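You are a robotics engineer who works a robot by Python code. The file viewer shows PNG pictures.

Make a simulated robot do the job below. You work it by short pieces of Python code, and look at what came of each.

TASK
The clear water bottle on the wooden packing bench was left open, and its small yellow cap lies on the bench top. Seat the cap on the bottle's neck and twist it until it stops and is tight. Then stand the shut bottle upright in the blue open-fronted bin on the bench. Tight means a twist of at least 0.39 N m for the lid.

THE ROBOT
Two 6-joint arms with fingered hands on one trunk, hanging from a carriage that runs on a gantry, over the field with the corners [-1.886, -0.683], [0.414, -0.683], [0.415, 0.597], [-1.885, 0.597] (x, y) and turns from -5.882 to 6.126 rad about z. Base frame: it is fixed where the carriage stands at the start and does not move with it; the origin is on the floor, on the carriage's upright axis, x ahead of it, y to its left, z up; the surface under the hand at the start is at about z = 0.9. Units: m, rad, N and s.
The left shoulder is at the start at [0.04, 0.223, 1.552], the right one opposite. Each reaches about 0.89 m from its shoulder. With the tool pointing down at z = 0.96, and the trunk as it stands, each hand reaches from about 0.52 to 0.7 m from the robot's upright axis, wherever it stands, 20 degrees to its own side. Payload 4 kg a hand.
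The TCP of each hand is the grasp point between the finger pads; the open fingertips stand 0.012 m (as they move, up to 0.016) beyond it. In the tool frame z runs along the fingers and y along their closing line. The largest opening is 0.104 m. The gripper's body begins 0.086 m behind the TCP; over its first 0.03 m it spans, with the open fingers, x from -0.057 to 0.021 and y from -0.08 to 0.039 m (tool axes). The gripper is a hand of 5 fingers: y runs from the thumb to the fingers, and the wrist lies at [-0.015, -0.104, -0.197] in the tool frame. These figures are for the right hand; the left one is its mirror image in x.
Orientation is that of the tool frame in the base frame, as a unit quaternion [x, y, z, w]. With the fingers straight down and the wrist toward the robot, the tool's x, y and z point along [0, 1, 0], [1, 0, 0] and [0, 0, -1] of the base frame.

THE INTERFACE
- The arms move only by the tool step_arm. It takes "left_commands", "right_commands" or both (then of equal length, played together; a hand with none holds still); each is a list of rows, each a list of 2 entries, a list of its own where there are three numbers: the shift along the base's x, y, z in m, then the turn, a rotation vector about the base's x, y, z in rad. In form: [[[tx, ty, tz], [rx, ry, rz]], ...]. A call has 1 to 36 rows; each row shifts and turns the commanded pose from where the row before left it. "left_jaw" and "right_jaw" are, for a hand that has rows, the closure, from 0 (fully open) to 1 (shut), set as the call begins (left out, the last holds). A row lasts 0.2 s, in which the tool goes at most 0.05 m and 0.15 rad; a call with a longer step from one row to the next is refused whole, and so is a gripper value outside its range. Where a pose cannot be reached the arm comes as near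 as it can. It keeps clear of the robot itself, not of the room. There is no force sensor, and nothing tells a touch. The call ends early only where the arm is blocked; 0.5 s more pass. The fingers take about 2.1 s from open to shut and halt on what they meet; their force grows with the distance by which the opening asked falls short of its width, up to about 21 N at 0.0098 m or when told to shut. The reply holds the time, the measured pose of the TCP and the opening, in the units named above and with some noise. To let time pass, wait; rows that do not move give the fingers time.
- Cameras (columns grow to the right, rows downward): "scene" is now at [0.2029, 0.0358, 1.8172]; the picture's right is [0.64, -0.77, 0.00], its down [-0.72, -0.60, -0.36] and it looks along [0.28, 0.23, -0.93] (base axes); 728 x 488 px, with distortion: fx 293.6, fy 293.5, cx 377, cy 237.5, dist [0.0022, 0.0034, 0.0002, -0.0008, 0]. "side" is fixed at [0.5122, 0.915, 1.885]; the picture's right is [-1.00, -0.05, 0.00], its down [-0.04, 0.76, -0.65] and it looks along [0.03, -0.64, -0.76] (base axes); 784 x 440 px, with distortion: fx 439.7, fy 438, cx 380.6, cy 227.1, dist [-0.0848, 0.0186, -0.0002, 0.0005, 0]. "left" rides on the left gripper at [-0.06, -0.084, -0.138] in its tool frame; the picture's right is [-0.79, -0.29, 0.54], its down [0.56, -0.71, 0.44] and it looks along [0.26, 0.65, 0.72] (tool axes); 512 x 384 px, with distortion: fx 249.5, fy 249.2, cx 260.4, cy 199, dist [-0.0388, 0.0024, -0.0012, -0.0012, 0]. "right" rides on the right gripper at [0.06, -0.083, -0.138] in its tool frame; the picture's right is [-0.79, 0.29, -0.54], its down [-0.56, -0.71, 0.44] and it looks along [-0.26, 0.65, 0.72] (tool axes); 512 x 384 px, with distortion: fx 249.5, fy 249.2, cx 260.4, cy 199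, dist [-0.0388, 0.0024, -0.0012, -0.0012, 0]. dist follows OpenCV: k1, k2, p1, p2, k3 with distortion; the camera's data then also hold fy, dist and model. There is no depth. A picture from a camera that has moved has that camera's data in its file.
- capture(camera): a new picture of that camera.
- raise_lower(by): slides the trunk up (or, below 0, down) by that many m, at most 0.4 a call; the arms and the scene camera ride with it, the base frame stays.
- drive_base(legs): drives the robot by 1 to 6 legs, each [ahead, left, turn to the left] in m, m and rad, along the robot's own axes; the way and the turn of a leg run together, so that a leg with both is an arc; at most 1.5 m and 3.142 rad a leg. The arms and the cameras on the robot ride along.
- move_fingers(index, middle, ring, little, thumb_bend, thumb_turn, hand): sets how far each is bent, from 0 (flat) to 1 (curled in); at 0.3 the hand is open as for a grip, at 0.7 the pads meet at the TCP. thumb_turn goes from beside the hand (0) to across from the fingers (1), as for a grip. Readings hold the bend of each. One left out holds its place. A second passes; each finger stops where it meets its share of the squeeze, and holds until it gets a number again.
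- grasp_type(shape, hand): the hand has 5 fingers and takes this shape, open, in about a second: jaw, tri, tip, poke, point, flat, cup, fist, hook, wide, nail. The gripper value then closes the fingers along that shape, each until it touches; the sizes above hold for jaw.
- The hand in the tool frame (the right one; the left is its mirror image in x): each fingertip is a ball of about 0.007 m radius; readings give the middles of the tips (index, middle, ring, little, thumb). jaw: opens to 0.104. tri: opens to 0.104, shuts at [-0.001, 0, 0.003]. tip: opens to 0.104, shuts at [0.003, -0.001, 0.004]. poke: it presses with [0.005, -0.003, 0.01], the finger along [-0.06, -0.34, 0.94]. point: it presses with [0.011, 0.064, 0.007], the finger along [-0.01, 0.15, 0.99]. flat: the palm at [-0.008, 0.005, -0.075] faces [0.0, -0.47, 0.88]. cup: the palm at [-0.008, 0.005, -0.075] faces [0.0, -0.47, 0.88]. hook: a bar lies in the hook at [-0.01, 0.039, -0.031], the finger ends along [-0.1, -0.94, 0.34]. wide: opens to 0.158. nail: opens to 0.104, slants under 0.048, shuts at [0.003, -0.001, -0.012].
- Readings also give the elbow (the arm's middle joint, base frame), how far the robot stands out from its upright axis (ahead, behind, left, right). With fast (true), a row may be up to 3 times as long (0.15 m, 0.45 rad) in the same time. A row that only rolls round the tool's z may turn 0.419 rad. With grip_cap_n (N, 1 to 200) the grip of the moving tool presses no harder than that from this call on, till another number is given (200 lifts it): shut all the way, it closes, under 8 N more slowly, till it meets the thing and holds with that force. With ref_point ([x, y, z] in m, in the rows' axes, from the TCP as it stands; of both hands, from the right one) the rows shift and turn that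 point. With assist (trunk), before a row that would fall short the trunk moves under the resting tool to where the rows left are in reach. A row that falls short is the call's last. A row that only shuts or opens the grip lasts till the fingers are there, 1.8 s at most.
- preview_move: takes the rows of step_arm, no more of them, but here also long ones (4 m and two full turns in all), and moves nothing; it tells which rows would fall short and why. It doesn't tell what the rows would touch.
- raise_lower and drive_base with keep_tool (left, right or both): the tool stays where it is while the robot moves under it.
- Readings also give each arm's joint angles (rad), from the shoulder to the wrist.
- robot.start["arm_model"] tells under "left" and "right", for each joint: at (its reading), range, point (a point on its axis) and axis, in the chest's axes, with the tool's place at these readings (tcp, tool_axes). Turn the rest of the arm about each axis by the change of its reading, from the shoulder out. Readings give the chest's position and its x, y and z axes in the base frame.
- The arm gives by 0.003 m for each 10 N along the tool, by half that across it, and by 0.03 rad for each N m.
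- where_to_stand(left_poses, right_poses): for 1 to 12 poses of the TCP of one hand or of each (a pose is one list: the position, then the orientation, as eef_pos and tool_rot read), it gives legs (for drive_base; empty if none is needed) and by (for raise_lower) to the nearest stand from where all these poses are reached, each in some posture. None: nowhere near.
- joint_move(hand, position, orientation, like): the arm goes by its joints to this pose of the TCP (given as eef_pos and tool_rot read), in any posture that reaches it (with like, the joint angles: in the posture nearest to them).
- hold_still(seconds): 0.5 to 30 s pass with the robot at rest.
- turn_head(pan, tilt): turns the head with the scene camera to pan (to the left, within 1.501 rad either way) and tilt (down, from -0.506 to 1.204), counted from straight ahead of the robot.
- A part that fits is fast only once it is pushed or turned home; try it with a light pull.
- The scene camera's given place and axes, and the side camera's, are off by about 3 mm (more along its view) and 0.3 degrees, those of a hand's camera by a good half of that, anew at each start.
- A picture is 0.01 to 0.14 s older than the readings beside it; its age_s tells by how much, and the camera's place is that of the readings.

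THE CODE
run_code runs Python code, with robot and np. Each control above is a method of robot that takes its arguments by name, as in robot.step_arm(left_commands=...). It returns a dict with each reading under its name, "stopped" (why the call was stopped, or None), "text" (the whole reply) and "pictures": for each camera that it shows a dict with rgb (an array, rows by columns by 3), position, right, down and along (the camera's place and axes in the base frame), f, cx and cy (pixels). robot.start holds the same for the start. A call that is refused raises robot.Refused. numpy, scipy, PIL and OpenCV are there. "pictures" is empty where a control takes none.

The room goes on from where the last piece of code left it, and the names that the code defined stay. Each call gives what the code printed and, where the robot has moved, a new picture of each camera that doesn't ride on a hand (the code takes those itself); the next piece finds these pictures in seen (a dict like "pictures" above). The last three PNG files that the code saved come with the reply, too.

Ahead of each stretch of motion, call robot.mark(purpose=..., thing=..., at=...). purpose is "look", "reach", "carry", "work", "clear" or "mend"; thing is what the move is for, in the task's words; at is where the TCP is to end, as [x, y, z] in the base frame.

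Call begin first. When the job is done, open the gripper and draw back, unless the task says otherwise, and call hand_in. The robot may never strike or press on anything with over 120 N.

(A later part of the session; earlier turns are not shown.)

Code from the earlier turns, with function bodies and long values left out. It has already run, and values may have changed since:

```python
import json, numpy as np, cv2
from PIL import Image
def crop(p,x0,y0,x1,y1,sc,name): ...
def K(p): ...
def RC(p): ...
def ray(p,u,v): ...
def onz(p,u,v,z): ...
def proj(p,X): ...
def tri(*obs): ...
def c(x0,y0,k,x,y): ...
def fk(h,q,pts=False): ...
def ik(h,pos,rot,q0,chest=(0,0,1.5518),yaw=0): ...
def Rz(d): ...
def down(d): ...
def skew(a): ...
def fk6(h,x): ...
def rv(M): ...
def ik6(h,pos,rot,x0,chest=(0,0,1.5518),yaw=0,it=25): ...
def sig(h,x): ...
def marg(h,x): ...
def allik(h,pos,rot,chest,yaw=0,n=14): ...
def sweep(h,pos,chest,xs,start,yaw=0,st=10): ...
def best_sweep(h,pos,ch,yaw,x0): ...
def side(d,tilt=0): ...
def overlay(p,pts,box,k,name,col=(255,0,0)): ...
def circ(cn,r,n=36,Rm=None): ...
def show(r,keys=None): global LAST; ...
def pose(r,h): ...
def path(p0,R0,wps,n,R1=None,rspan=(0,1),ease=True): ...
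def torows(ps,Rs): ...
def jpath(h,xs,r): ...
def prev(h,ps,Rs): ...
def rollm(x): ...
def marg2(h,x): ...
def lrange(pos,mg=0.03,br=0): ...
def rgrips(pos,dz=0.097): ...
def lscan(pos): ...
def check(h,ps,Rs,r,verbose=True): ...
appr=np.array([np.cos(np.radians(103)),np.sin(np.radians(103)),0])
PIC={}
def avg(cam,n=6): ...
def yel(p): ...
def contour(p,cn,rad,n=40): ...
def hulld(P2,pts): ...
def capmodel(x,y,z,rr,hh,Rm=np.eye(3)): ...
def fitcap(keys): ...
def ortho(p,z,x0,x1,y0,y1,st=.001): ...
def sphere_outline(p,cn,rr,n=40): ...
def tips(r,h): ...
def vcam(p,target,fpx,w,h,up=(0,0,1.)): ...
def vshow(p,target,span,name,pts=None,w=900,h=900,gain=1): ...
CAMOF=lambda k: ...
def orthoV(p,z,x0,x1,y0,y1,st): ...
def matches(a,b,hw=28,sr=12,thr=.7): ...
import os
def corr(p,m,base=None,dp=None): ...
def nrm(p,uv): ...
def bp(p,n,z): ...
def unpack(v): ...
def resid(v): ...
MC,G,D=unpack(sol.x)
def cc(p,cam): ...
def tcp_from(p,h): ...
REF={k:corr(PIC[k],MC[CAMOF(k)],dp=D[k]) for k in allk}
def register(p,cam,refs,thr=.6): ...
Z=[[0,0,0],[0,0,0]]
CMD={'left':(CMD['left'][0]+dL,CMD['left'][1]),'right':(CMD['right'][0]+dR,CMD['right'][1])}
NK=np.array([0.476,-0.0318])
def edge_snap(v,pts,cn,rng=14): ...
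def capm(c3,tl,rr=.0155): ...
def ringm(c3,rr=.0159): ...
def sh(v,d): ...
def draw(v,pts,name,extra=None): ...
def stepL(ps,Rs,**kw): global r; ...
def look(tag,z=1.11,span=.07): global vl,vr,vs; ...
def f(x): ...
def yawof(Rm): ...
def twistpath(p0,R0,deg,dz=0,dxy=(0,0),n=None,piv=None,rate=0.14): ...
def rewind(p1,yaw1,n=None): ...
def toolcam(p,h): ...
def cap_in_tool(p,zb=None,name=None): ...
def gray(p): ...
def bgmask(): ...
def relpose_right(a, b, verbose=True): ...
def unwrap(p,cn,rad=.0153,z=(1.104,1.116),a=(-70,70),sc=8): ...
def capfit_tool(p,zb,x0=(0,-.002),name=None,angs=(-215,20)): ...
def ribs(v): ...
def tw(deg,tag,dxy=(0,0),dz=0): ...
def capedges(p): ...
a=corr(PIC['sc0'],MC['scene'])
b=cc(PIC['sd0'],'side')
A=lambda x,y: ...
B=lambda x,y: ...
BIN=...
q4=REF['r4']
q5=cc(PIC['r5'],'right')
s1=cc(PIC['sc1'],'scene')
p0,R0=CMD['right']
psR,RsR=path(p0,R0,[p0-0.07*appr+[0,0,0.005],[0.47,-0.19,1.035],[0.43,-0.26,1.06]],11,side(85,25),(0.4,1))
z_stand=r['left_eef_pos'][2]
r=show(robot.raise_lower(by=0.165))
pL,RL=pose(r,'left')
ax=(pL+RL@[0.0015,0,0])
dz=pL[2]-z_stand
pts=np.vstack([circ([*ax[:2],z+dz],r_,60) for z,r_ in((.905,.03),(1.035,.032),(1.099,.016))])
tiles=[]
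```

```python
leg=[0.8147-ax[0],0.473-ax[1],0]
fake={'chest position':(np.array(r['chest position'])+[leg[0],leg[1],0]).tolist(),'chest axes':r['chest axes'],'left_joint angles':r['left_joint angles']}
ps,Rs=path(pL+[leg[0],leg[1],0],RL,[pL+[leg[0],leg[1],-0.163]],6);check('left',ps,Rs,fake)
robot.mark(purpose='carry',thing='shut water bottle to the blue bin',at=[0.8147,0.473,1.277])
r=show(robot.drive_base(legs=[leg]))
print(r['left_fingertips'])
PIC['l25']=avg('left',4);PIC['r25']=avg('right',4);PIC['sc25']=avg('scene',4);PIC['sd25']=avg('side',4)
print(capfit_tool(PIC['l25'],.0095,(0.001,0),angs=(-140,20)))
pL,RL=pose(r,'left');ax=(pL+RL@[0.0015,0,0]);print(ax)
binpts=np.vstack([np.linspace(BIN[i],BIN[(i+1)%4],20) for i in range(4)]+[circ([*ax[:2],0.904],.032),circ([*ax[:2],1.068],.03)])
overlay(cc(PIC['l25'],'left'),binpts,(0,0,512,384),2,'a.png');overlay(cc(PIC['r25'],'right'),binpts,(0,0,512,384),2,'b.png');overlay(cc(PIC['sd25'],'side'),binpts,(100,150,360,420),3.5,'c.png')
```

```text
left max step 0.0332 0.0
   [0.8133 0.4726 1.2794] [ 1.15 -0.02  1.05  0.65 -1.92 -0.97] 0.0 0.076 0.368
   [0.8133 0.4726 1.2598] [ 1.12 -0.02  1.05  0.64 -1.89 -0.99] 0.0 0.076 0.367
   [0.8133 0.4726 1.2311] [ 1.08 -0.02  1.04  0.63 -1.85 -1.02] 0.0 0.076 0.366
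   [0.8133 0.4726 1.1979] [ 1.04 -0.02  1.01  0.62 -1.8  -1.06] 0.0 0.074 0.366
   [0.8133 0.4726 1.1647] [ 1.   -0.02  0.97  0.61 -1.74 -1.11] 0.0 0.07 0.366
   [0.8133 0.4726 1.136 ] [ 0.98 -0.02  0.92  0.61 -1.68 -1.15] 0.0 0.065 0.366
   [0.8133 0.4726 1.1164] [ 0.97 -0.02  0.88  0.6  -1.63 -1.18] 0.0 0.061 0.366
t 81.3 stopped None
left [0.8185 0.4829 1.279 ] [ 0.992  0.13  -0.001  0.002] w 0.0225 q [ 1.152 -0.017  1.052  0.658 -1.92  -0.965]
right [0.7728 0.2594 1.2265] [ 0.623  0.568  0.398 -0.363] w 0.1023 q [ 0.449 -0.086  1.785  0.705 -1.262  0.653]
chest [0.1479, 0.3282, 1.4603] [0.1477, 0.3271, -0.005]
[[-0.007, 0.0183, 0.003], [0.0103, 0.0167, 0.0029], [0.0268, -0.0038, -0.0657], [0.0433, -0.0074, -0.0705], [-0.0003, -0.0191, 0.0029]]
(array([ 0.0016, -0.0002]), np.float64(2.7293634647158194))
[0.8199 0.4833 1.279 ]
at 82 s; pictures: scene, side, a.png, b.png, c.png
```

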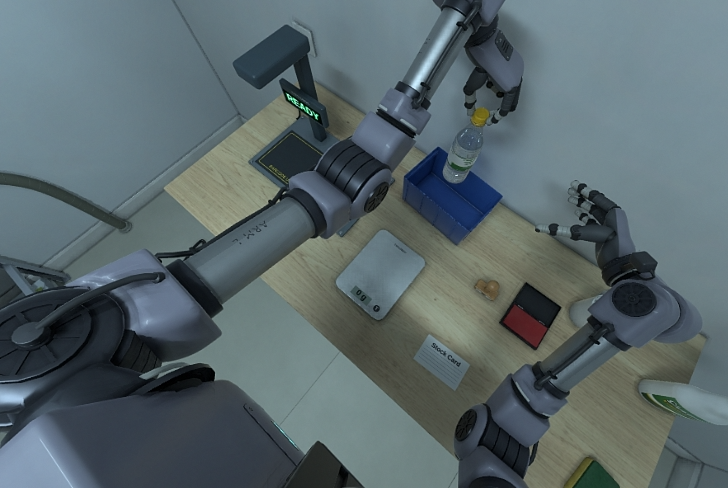

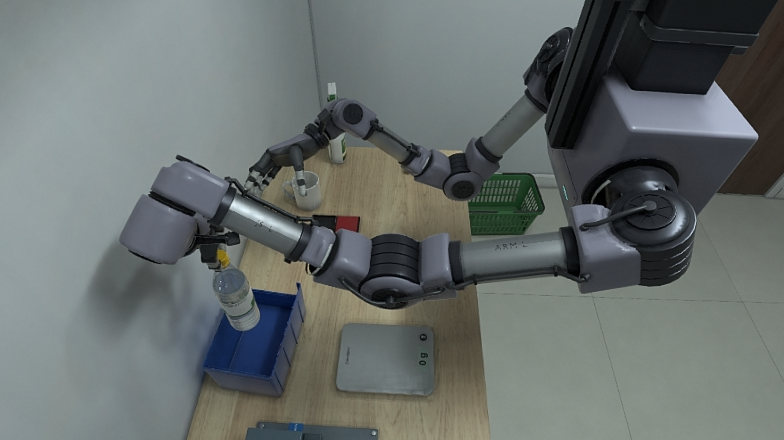

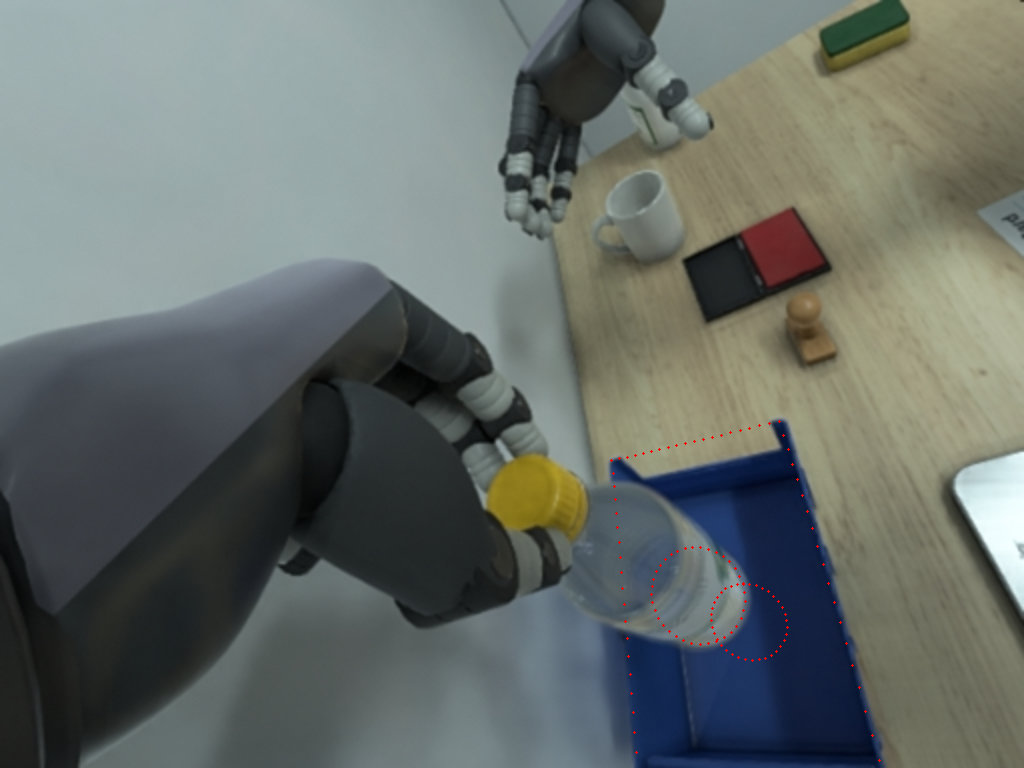

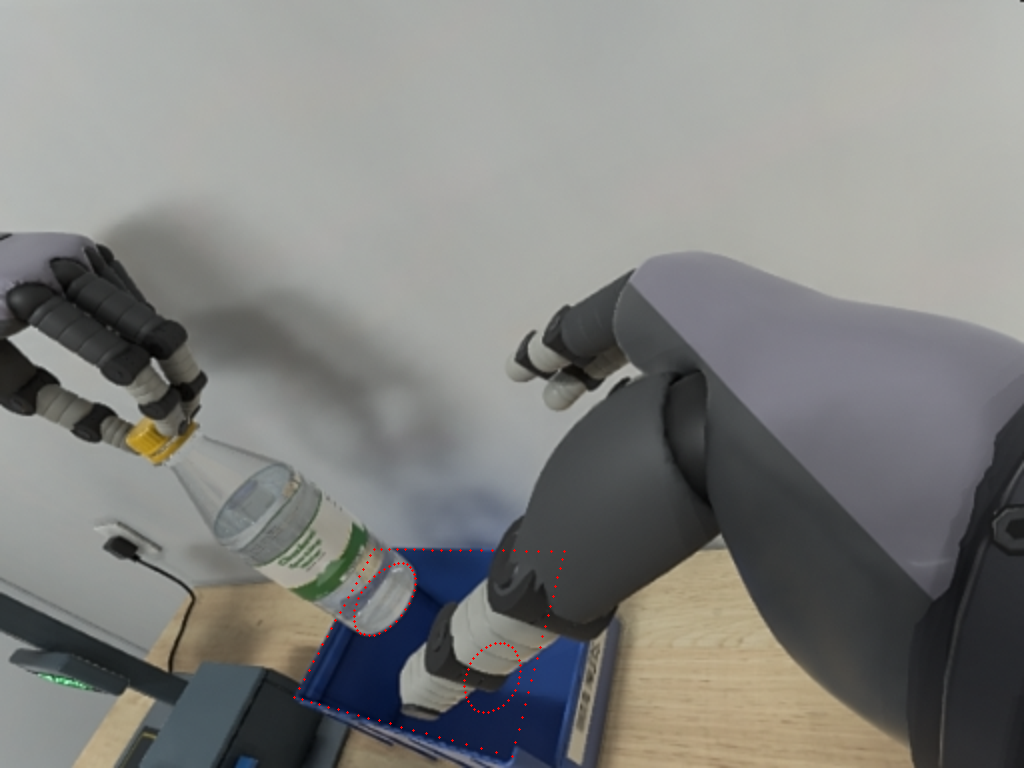

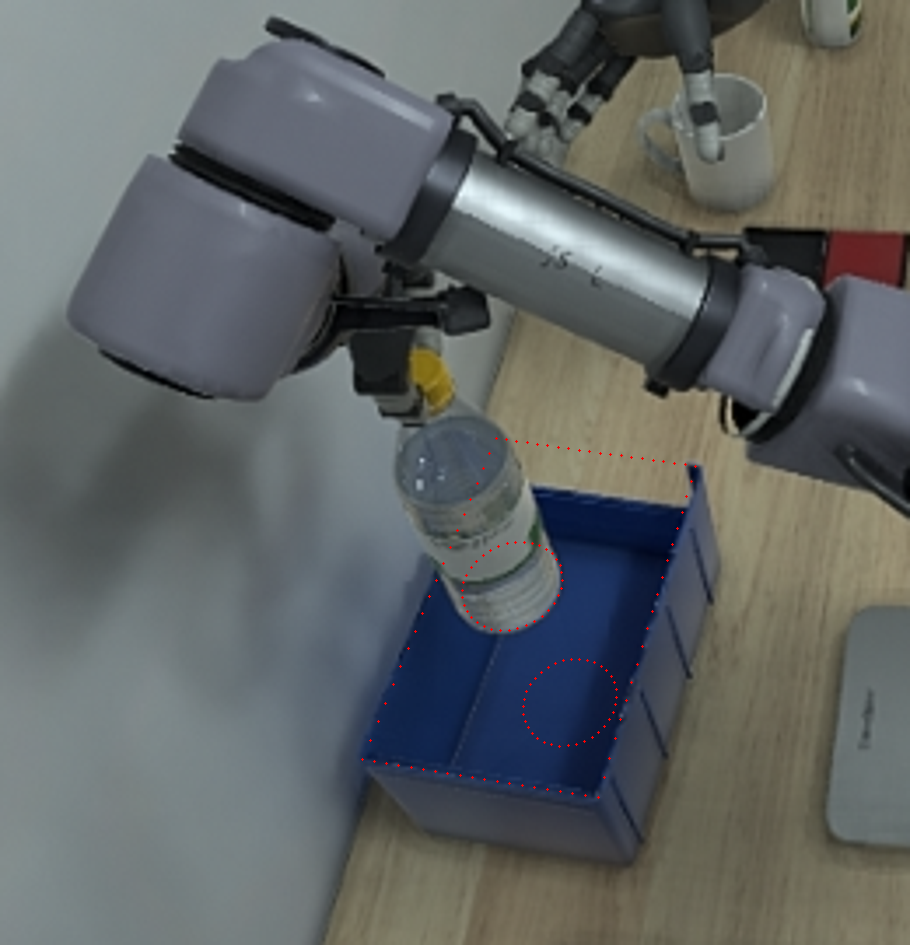

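```python
CMD['left']=(pL.copy(),RL.copy());CMD['right']=pose(r,'right')
p1=pL+[-0.004,-0.007,-0.165]
ps,Rs=path(pL,RL,[pL+[-0.004,-0.007,-0.05],pL+[-0.004,-0.007,-0.153]],10)
ps=np.vstack([ps,p1+[0,0,0.007],p1+[0,0,0.003],p1]);Rs=Rs+[RL]*3
robot.mark(purpose='carry',thing='shut water bottle into the blue bin',at=p1.tolist())
stepL(ps,Rs)
PIC['l26']=avg('left',4);PIC['r26']=avg('right',4);PIC['sc26']=avg('scene',4);PIC['sd26']=avg('side',4)
print(capfit_tool(PIC['l26'],.0095,(0.001,0),angs=(-140,20)))
pL,RL=pose(r,'left');ax=(pL+RL@[0.0015,0,0]);print(ax)
pts=np.vstack([circ([*ax[:2],z+0.003],r_,60) for z,r_ in((.905,.03),(1.035,.032),(1.099,.016))]);tiles=[]
for k,cam in(('sc26','scene'),('sd26','side'),('r26','right')):
    vshow(cc(PIC[k],cam),[*ax[:2],1.02],.13,'t.png',pts,w=450,h=1000,gain=1.3);tiles.append(np.array(Image.open('t.png')))
Image.fromarray(np.hstack(tiles)).save('c.png');os.remove('t.png');crop(PIC['l26'],0,0,512,384,2,'a.png')
```

```text
t 84.9 stopped None
left [0.8149 0.4757 1.1165] err [ 0.0004 -0.0002  0.0025] [ 0.0022 -0.0017  0.    ] w 0.0224 [0.61, 0.63, 1.0, 1.0, 0.61, 1.0]
right [0.773  0.2596 1.2267] err [0.0002 0.0002 0.0002] [0. 0. 0.] w 0.1023 [0.3, 0.3, 0.3, 0.3, 0.3, 0.98]
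[ 0.951 -0.03   0.923  0.602 -1.648 -1.164] [0.1481, 0.3283, 1.4604] [[-0.007, 0.0183, 0.003], [0.0103, 0.0167, 0.0029], [-0.0023, -0.0194, 0.003]]
(array([0.0009, 0.0004]), np.float64(4.415240423623788))
[0.8163 0.4761 1.1165]
at 85 s; pictures: scene, side, c.png, a.png
```

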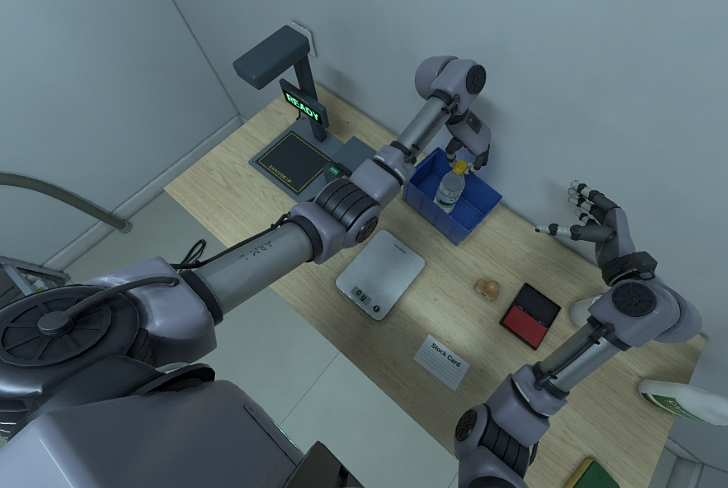

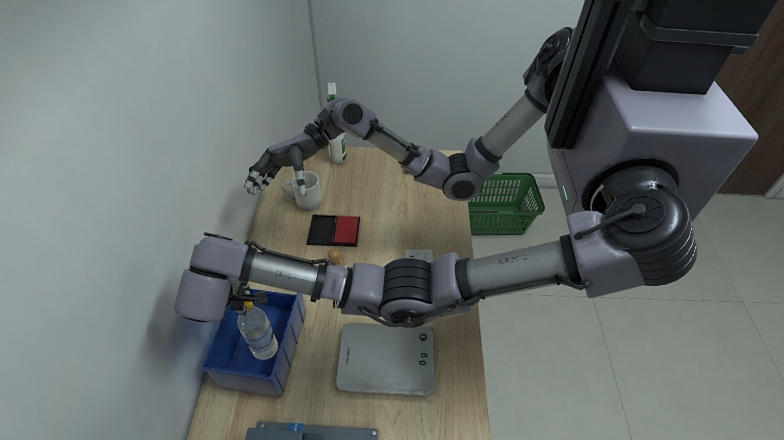

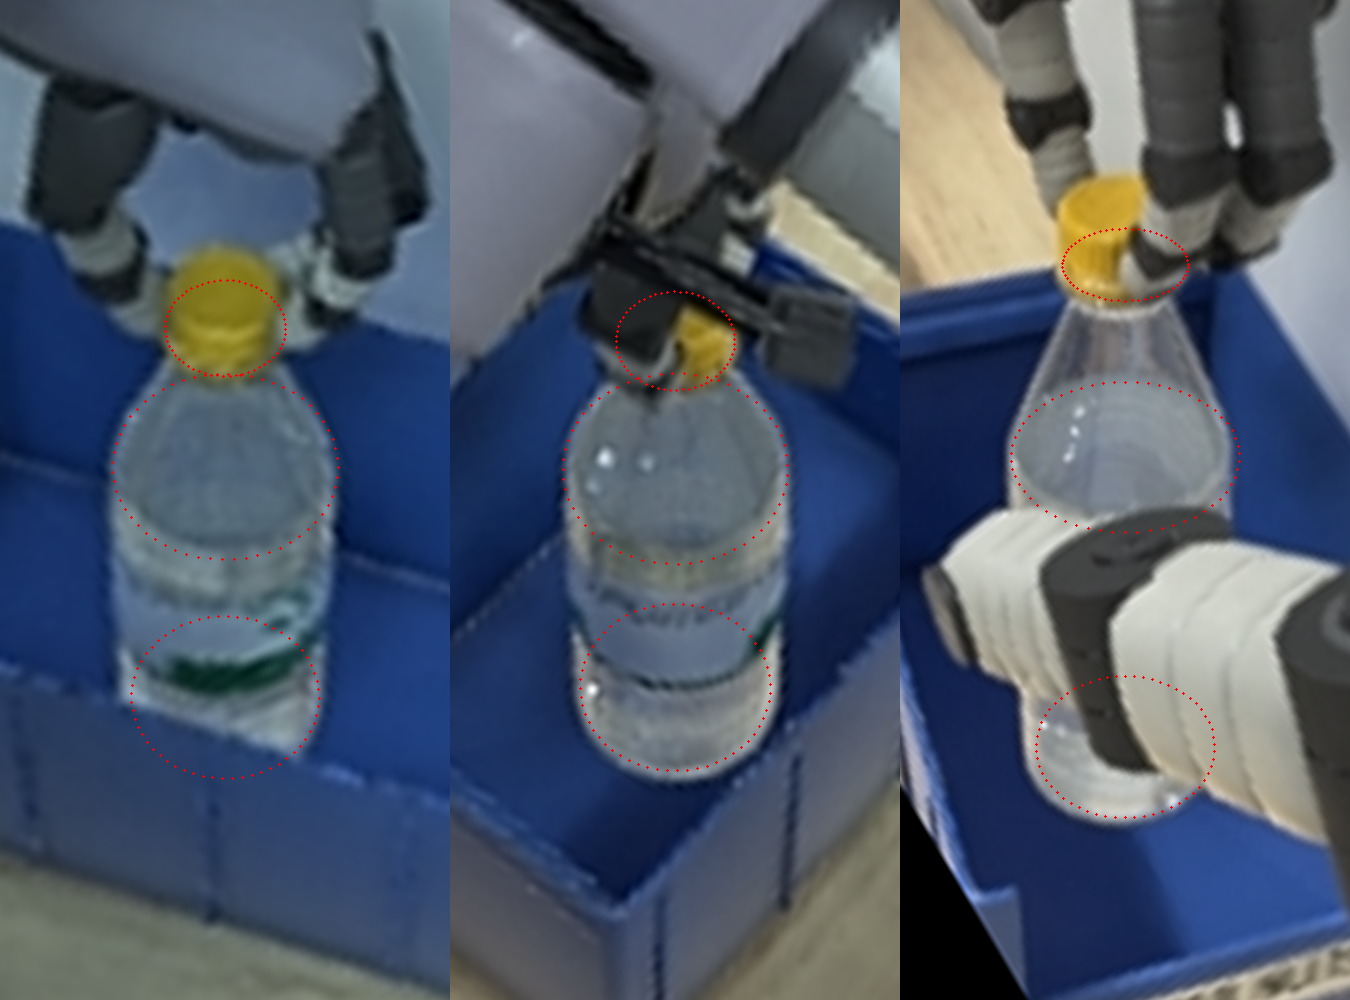

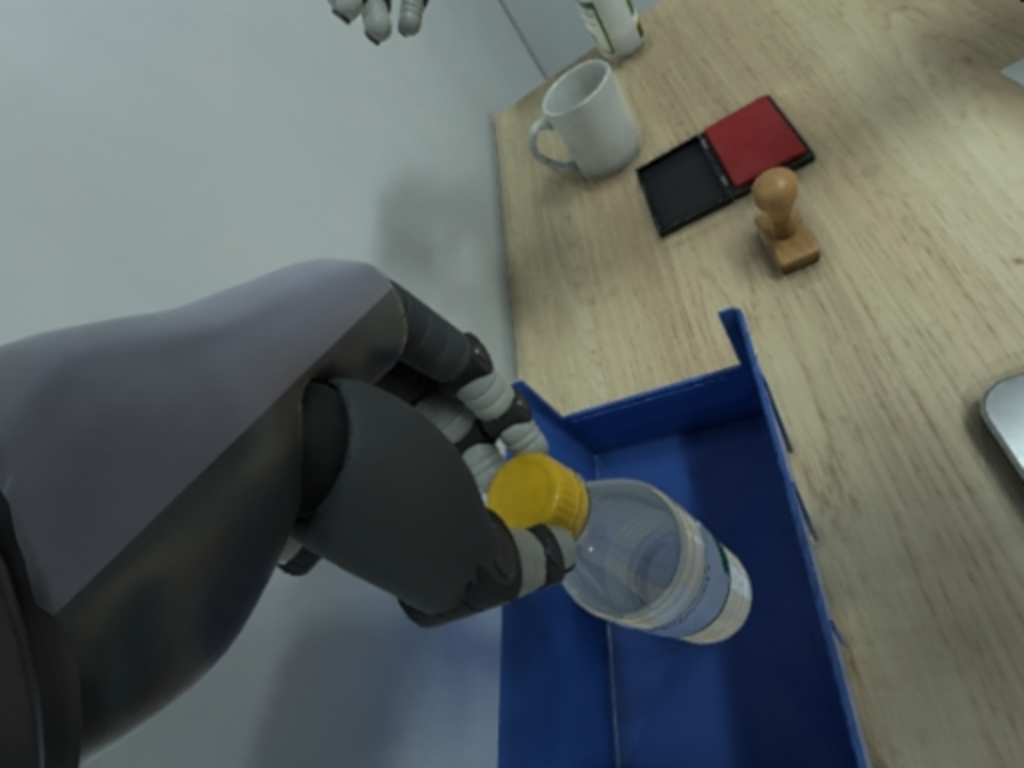

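```python
p0,R0=CMD['left'];pend=np.array([0.69,0.49,1.23])
ps,Rs=path(p0,R0,[p0+[0,0,0.05],p0+[-0.03,0.003,0.09],pend],9,down(-60),(0.4,1))
check('left',ps,Rs,r,False);pv=robot.preview_move(left_commands=torows(ps,Rs))['text'];print(pv)
robot.mark(purpose='clear',thing='shut water bottle in the blue bin',at=pend.tolist())
stepL([p0,p0],[R0,R0],left_jaw=0.4)
if r['left_gripper_width']>0.05 and pv.startswith('every'): stepL(ps,Rs,left_jaw=0)
for k,cam in(('l','left'),('r','right'),('sc','scene'),('sd','side')): PIC[k+'27']=avg(cam,5)
tiles=[]
for k,cam in(('sc27','scene'),('sd27','side'),('r27','right'),('l27','left')):
    vshow(cc(PIC[k],cam),[*ax[:2],1.02],.11,'t.png',pts,w=380,h=950,gain=1.3);tiles.append(np.array(Image.open('t.png')))
Image.fromarray(np.hstack(tiles)).save('c.png');os.remove('t.png')
vshow(cc(PIC['r27'],'right'),[*ax[:2],1.11],.07,'b.png',w=600,h=600)
Image.fromarray(np.hstack([PIC[k]['rgb'][70:440,170:500] for k in('sd1','sd27')]).clip(0,255).astype(np.uint8)).resize((1320,740),Image.BICUBIC).save('a.png')
```

```text
left max step 0.029 0.061
   [0.7285 0.4853 1.2259] [ 0.76 -0.05  1.68  0.6  -2.01 -0.72] 0.0083 0.111 0.293
   [0.7068 0.4879 1.2292] [ 0.71 -0.06  1.8   0.59 -2.01 -0.65] 0.0224 0.101 0.274
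   [0.69 0.49 1.23] [ 0.67 -0.06  1.88  0.58 -2.01 -0.61] 0.0323 0.094 0.26
left hand would fall short: row 7, 8, 9 (row 7: joint 5 at its end (1 is at the shoulder); short by 0.01 m and 0.017 rad; another posture of the arm reaches the last pose; with assist the robot looks for a place from which the rows are in reach)
left fingertips at the last pose, as now bent (base frame): [[0.694, 0.469, 1.227], [0.707, 0.48, 1.227], [0.712, 0.506, 1.296], [0.724, 0.517, 1.3], [0.679, 0.505, 1.227]]
t 86.6 stopped None
left [0.8146 0.4754 1.1137] err [ 0.0001 -0.0005 -0.0003] [0. 0. 0.] w 0.0611 [0.46, 0.47, 0.95, 0.96, 0.47, 1.0]
right [0.7728 0.2595 1.2265] err [0.     0.0001 0.    ] [0. 0. 0.] w 0.1023 [0.3, 0.3, 0.3, 0.3, 0.3, 0.98]
[ 0.951 -0.03   0.915  0.6   -1.641 -1.168] [0.1479, 0.3282, 1.4603] [[-0.0094, 0.0389, 0.0038], [0.0099, 0.0376, 0.0029], [0.0002, -0.0386, 0.0024]]
at 87 s; pictures: scene, side, c.png, b.png, a.png
```

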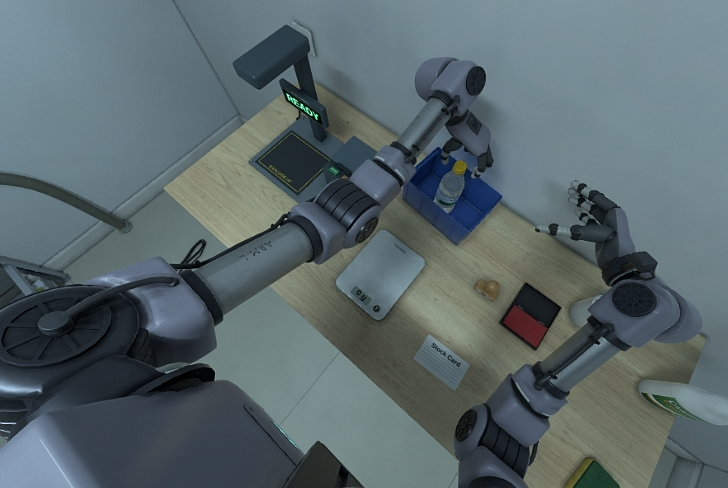

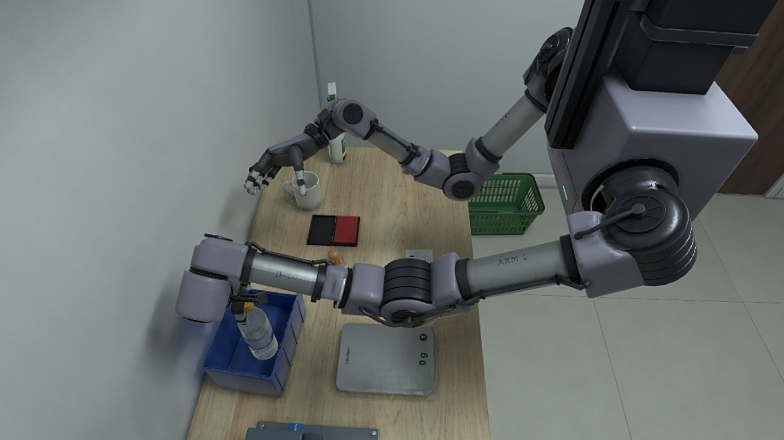

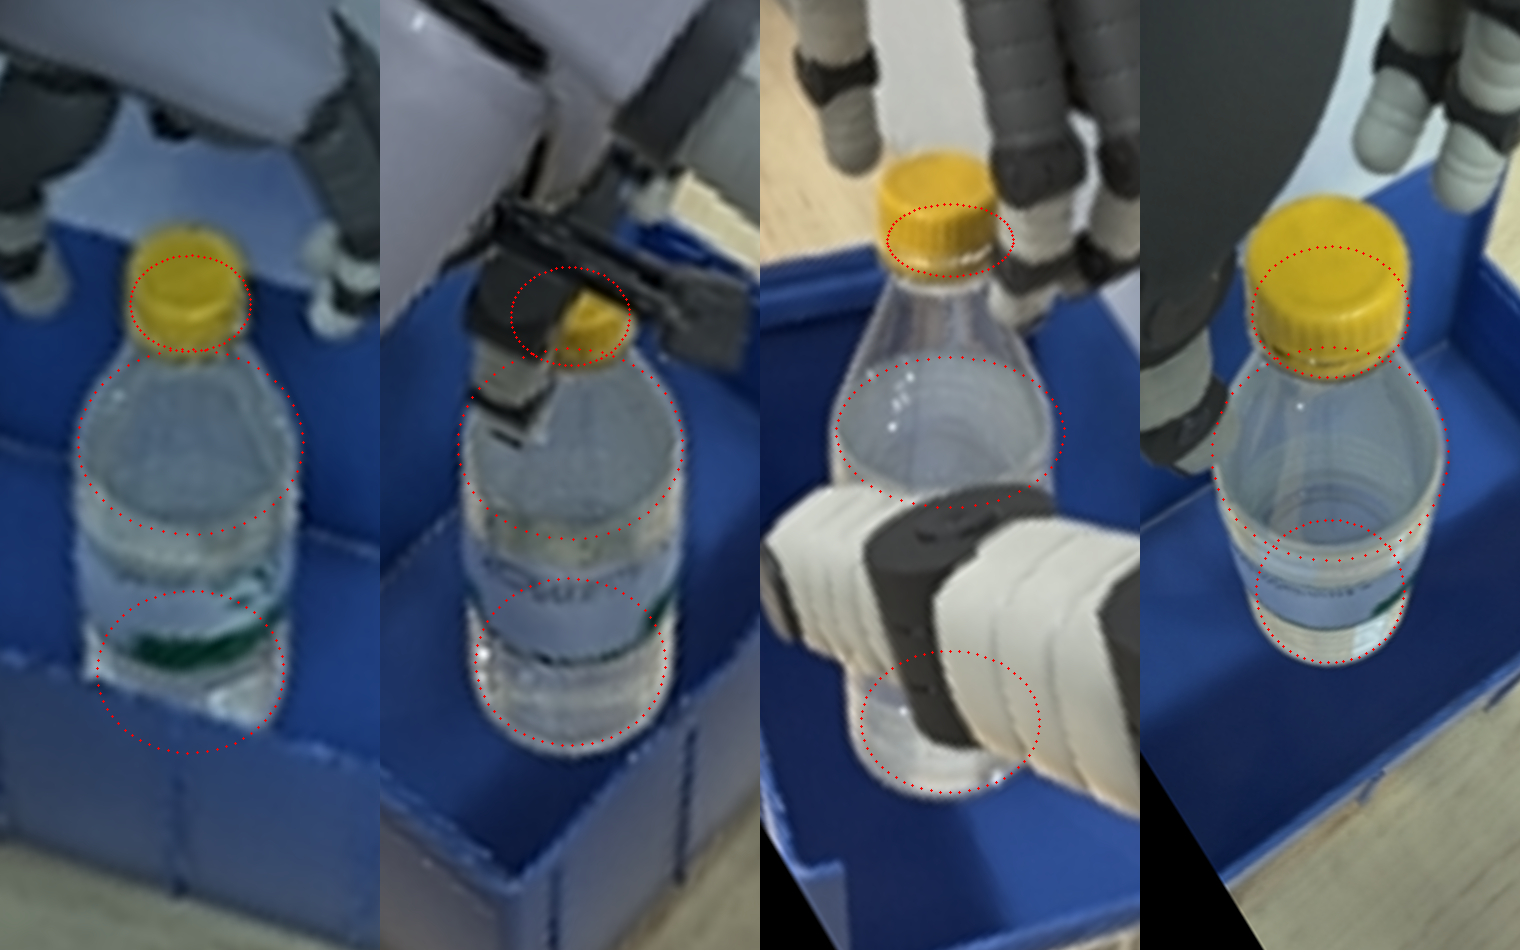

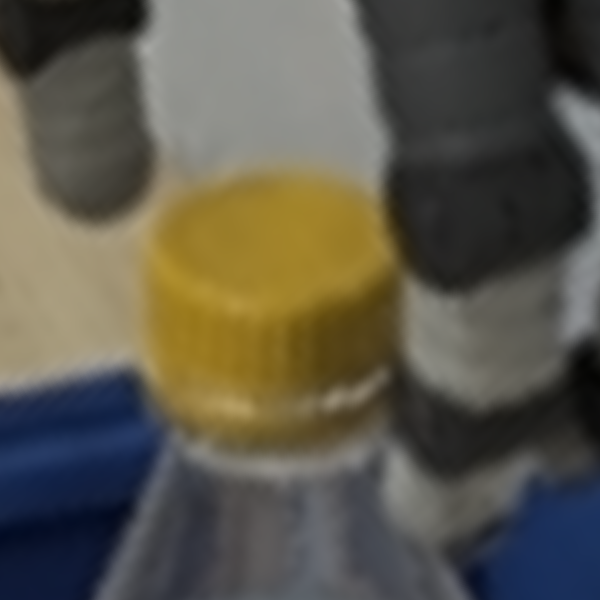

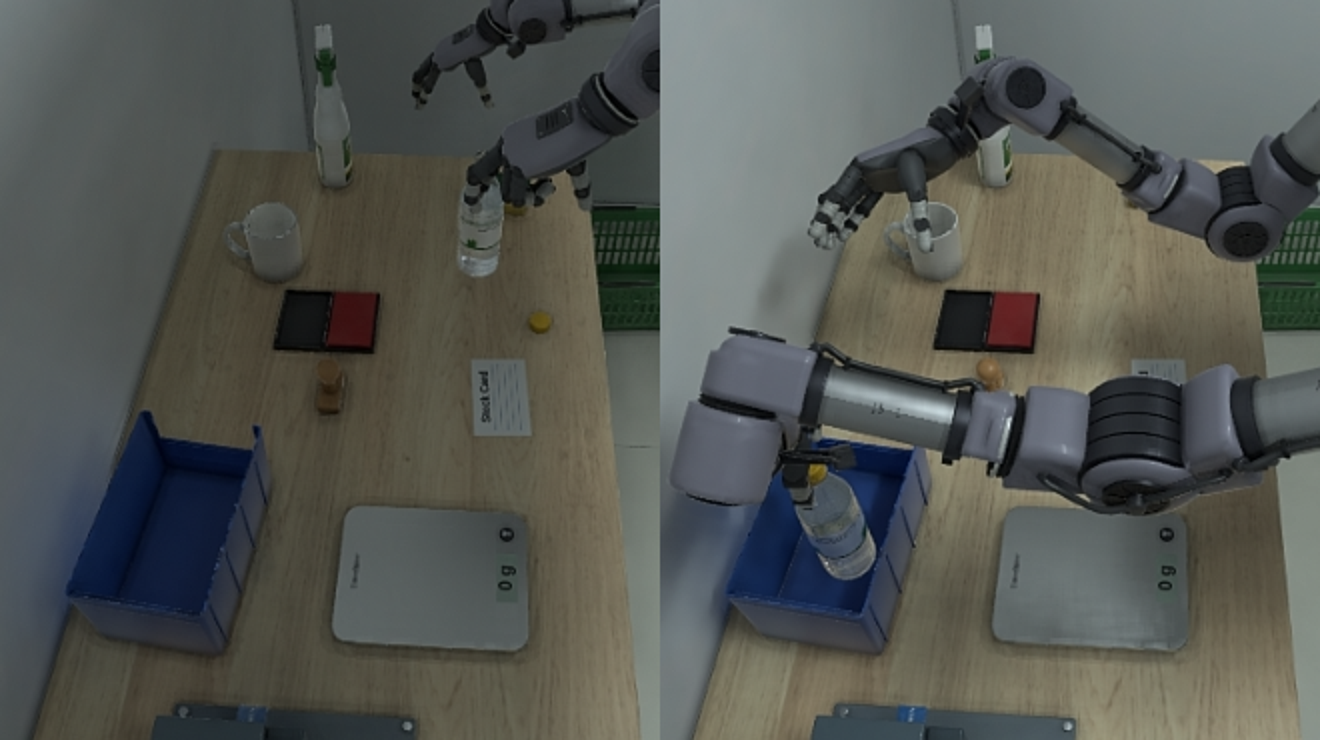

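```python
p0,R0=CMD['left'];pend=np.array([0.72,0.49,1.215])
ps,Rs=path(p0,R0,[p0+[0,0,0.05],p0+[-0.03,0.003,0.085],pend],10,down(-35),(0.3,1))
check('left',ps,Rs,r,False);pv=robot.preview_move(left_commands=torows(ps,Rs))['text'];print(pv)
robot.mark(purpose='clear',thing='shut water bottle in the blue bin',at=pend.tolist())
if pv.startswith('every'): stepL(ps,Rs,left_jaw=0)
for k,cam in(('l','left'),('r','right'),('sc','scene'),('sd','side')): PIC[k+'28']=avg(cam,5)
tiles=[]
for k,cam in(('sc28','scene'),('sd28','side'),('r28','right'),('l28','left')):
    vshow(cc(PIC[k],cam),[*ax[:2],1.02],.11,'t.png',pts,w=380,h=950,gain=1.3);tiles.append(np.array(Image.open('t.png')))
Image.fromarray(np.hstack(tiles)).save('c.png');os.remove('t.png');crop(PIC['l28'],0,0,512,384,2,'a.png')
```

```text
left max step 0.0225 0.124
every row is in reach
left fingertips at the last pose, as now bent (base frame): [[0.747, 0.459, 1.211], [0.757, 0.476, 1.212], [0.73, 0.514, 1.271], [0.736, 0.529, 1.277], [0.688, 0.512, 1.212]]
t 89.0 stopped None
left [0.7192 0.4907 1.2159] err [-0.0008  0.0007  0.0009] [ 0.0009 -0.0018 -0.0013] w 0.0964 [0.3, 0.3, 0.95, 0.96, 0.34, 0.98]
right [0.7728 0.2595 1.2265] err [0.     0.0001 0.    ] [0. 0. 0.] w 0.1023 [0.3, 0.3, 0.3, 0.3, 0.3, 0.98]
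[ 0.627 -0.157  1.855  0.204 -1.918 -0.424] [0.1479, 0.3282, 1.4603] [[-0.0108, 0.0593, 0.0033], [0.0105, 0.0585, 0.0034], [0.0002, -0.0598, 0.0011]]
at 92 s; pictures: scene, side, c.png, a.png
```

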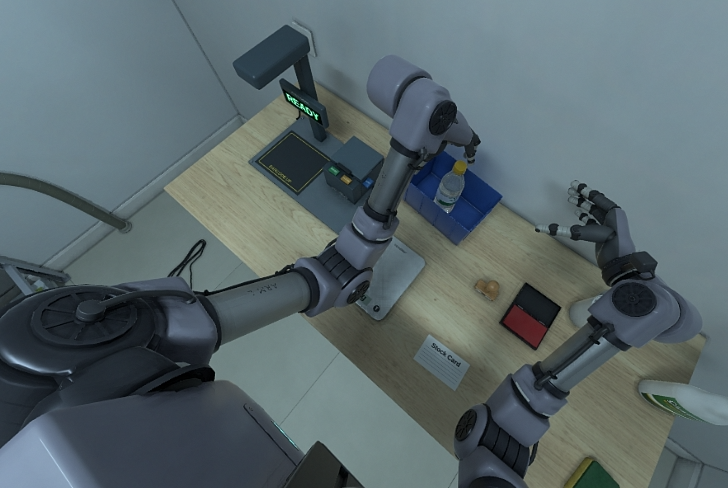

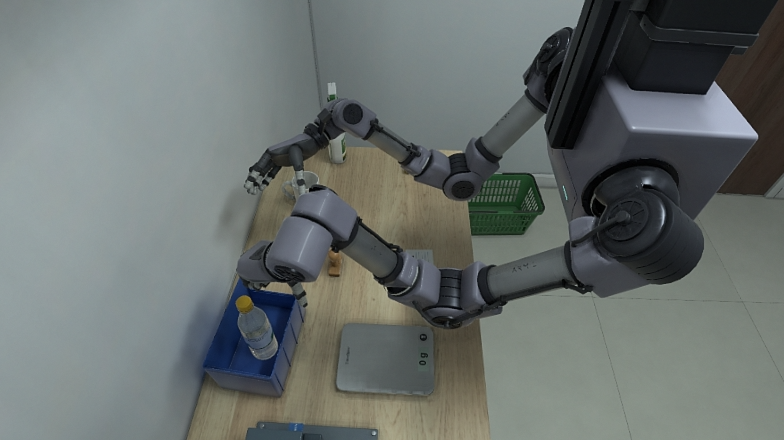

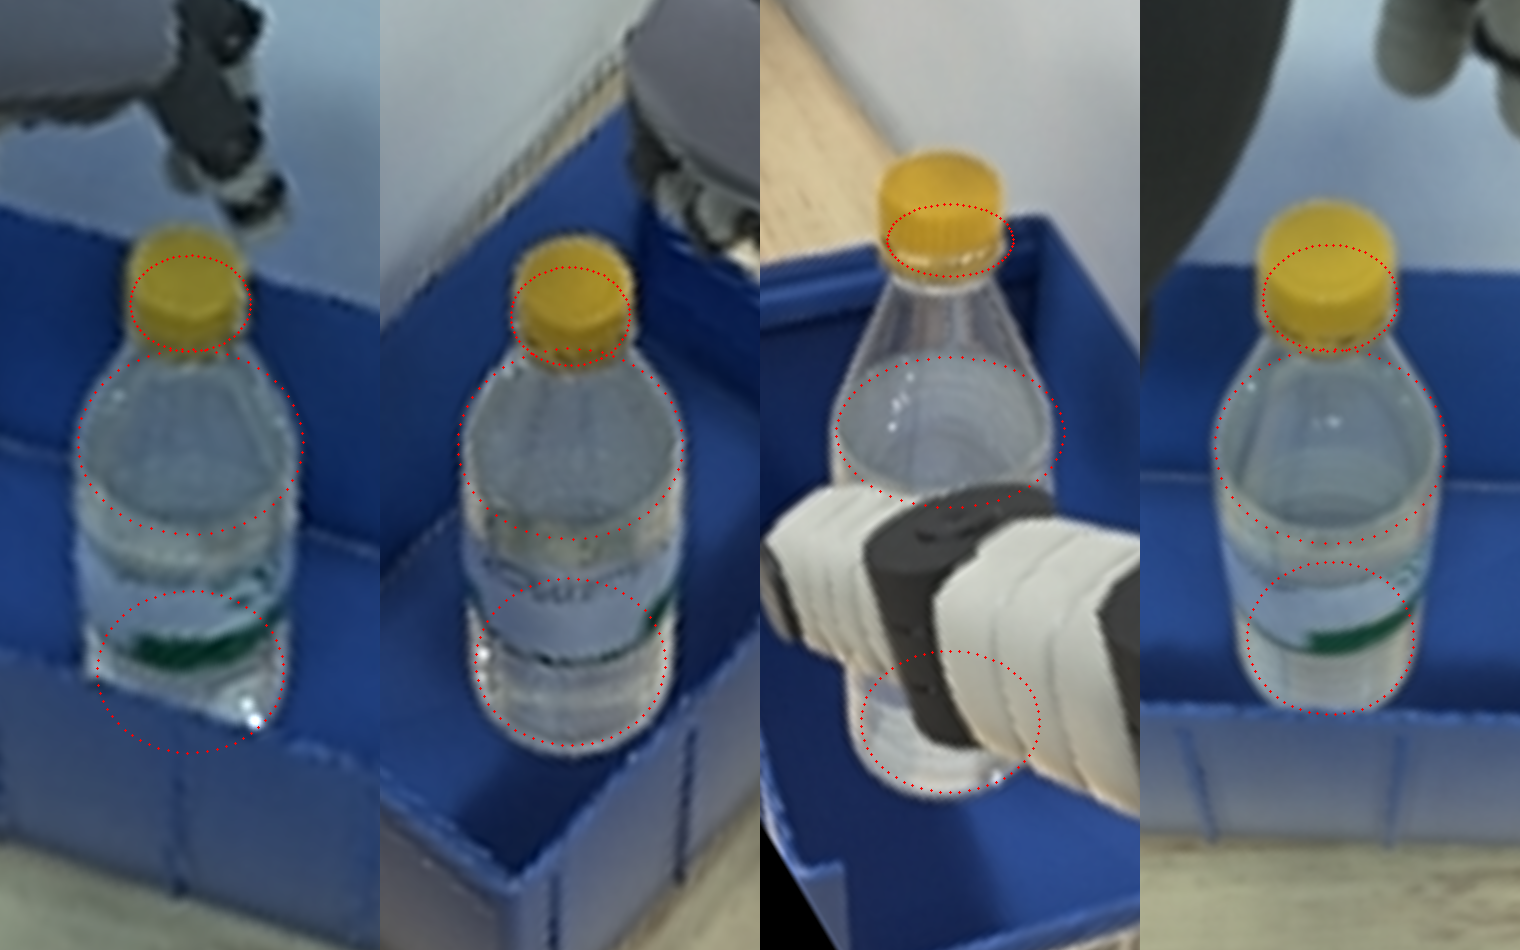

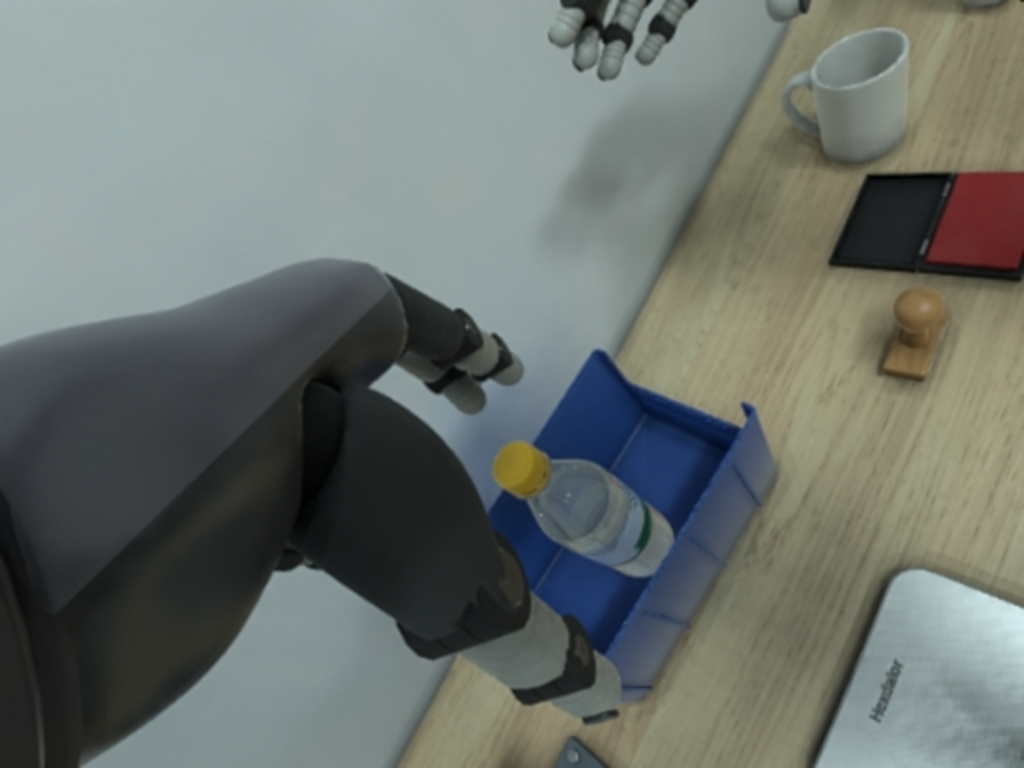

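Request:
hand_in()

```text
Handed in.
```

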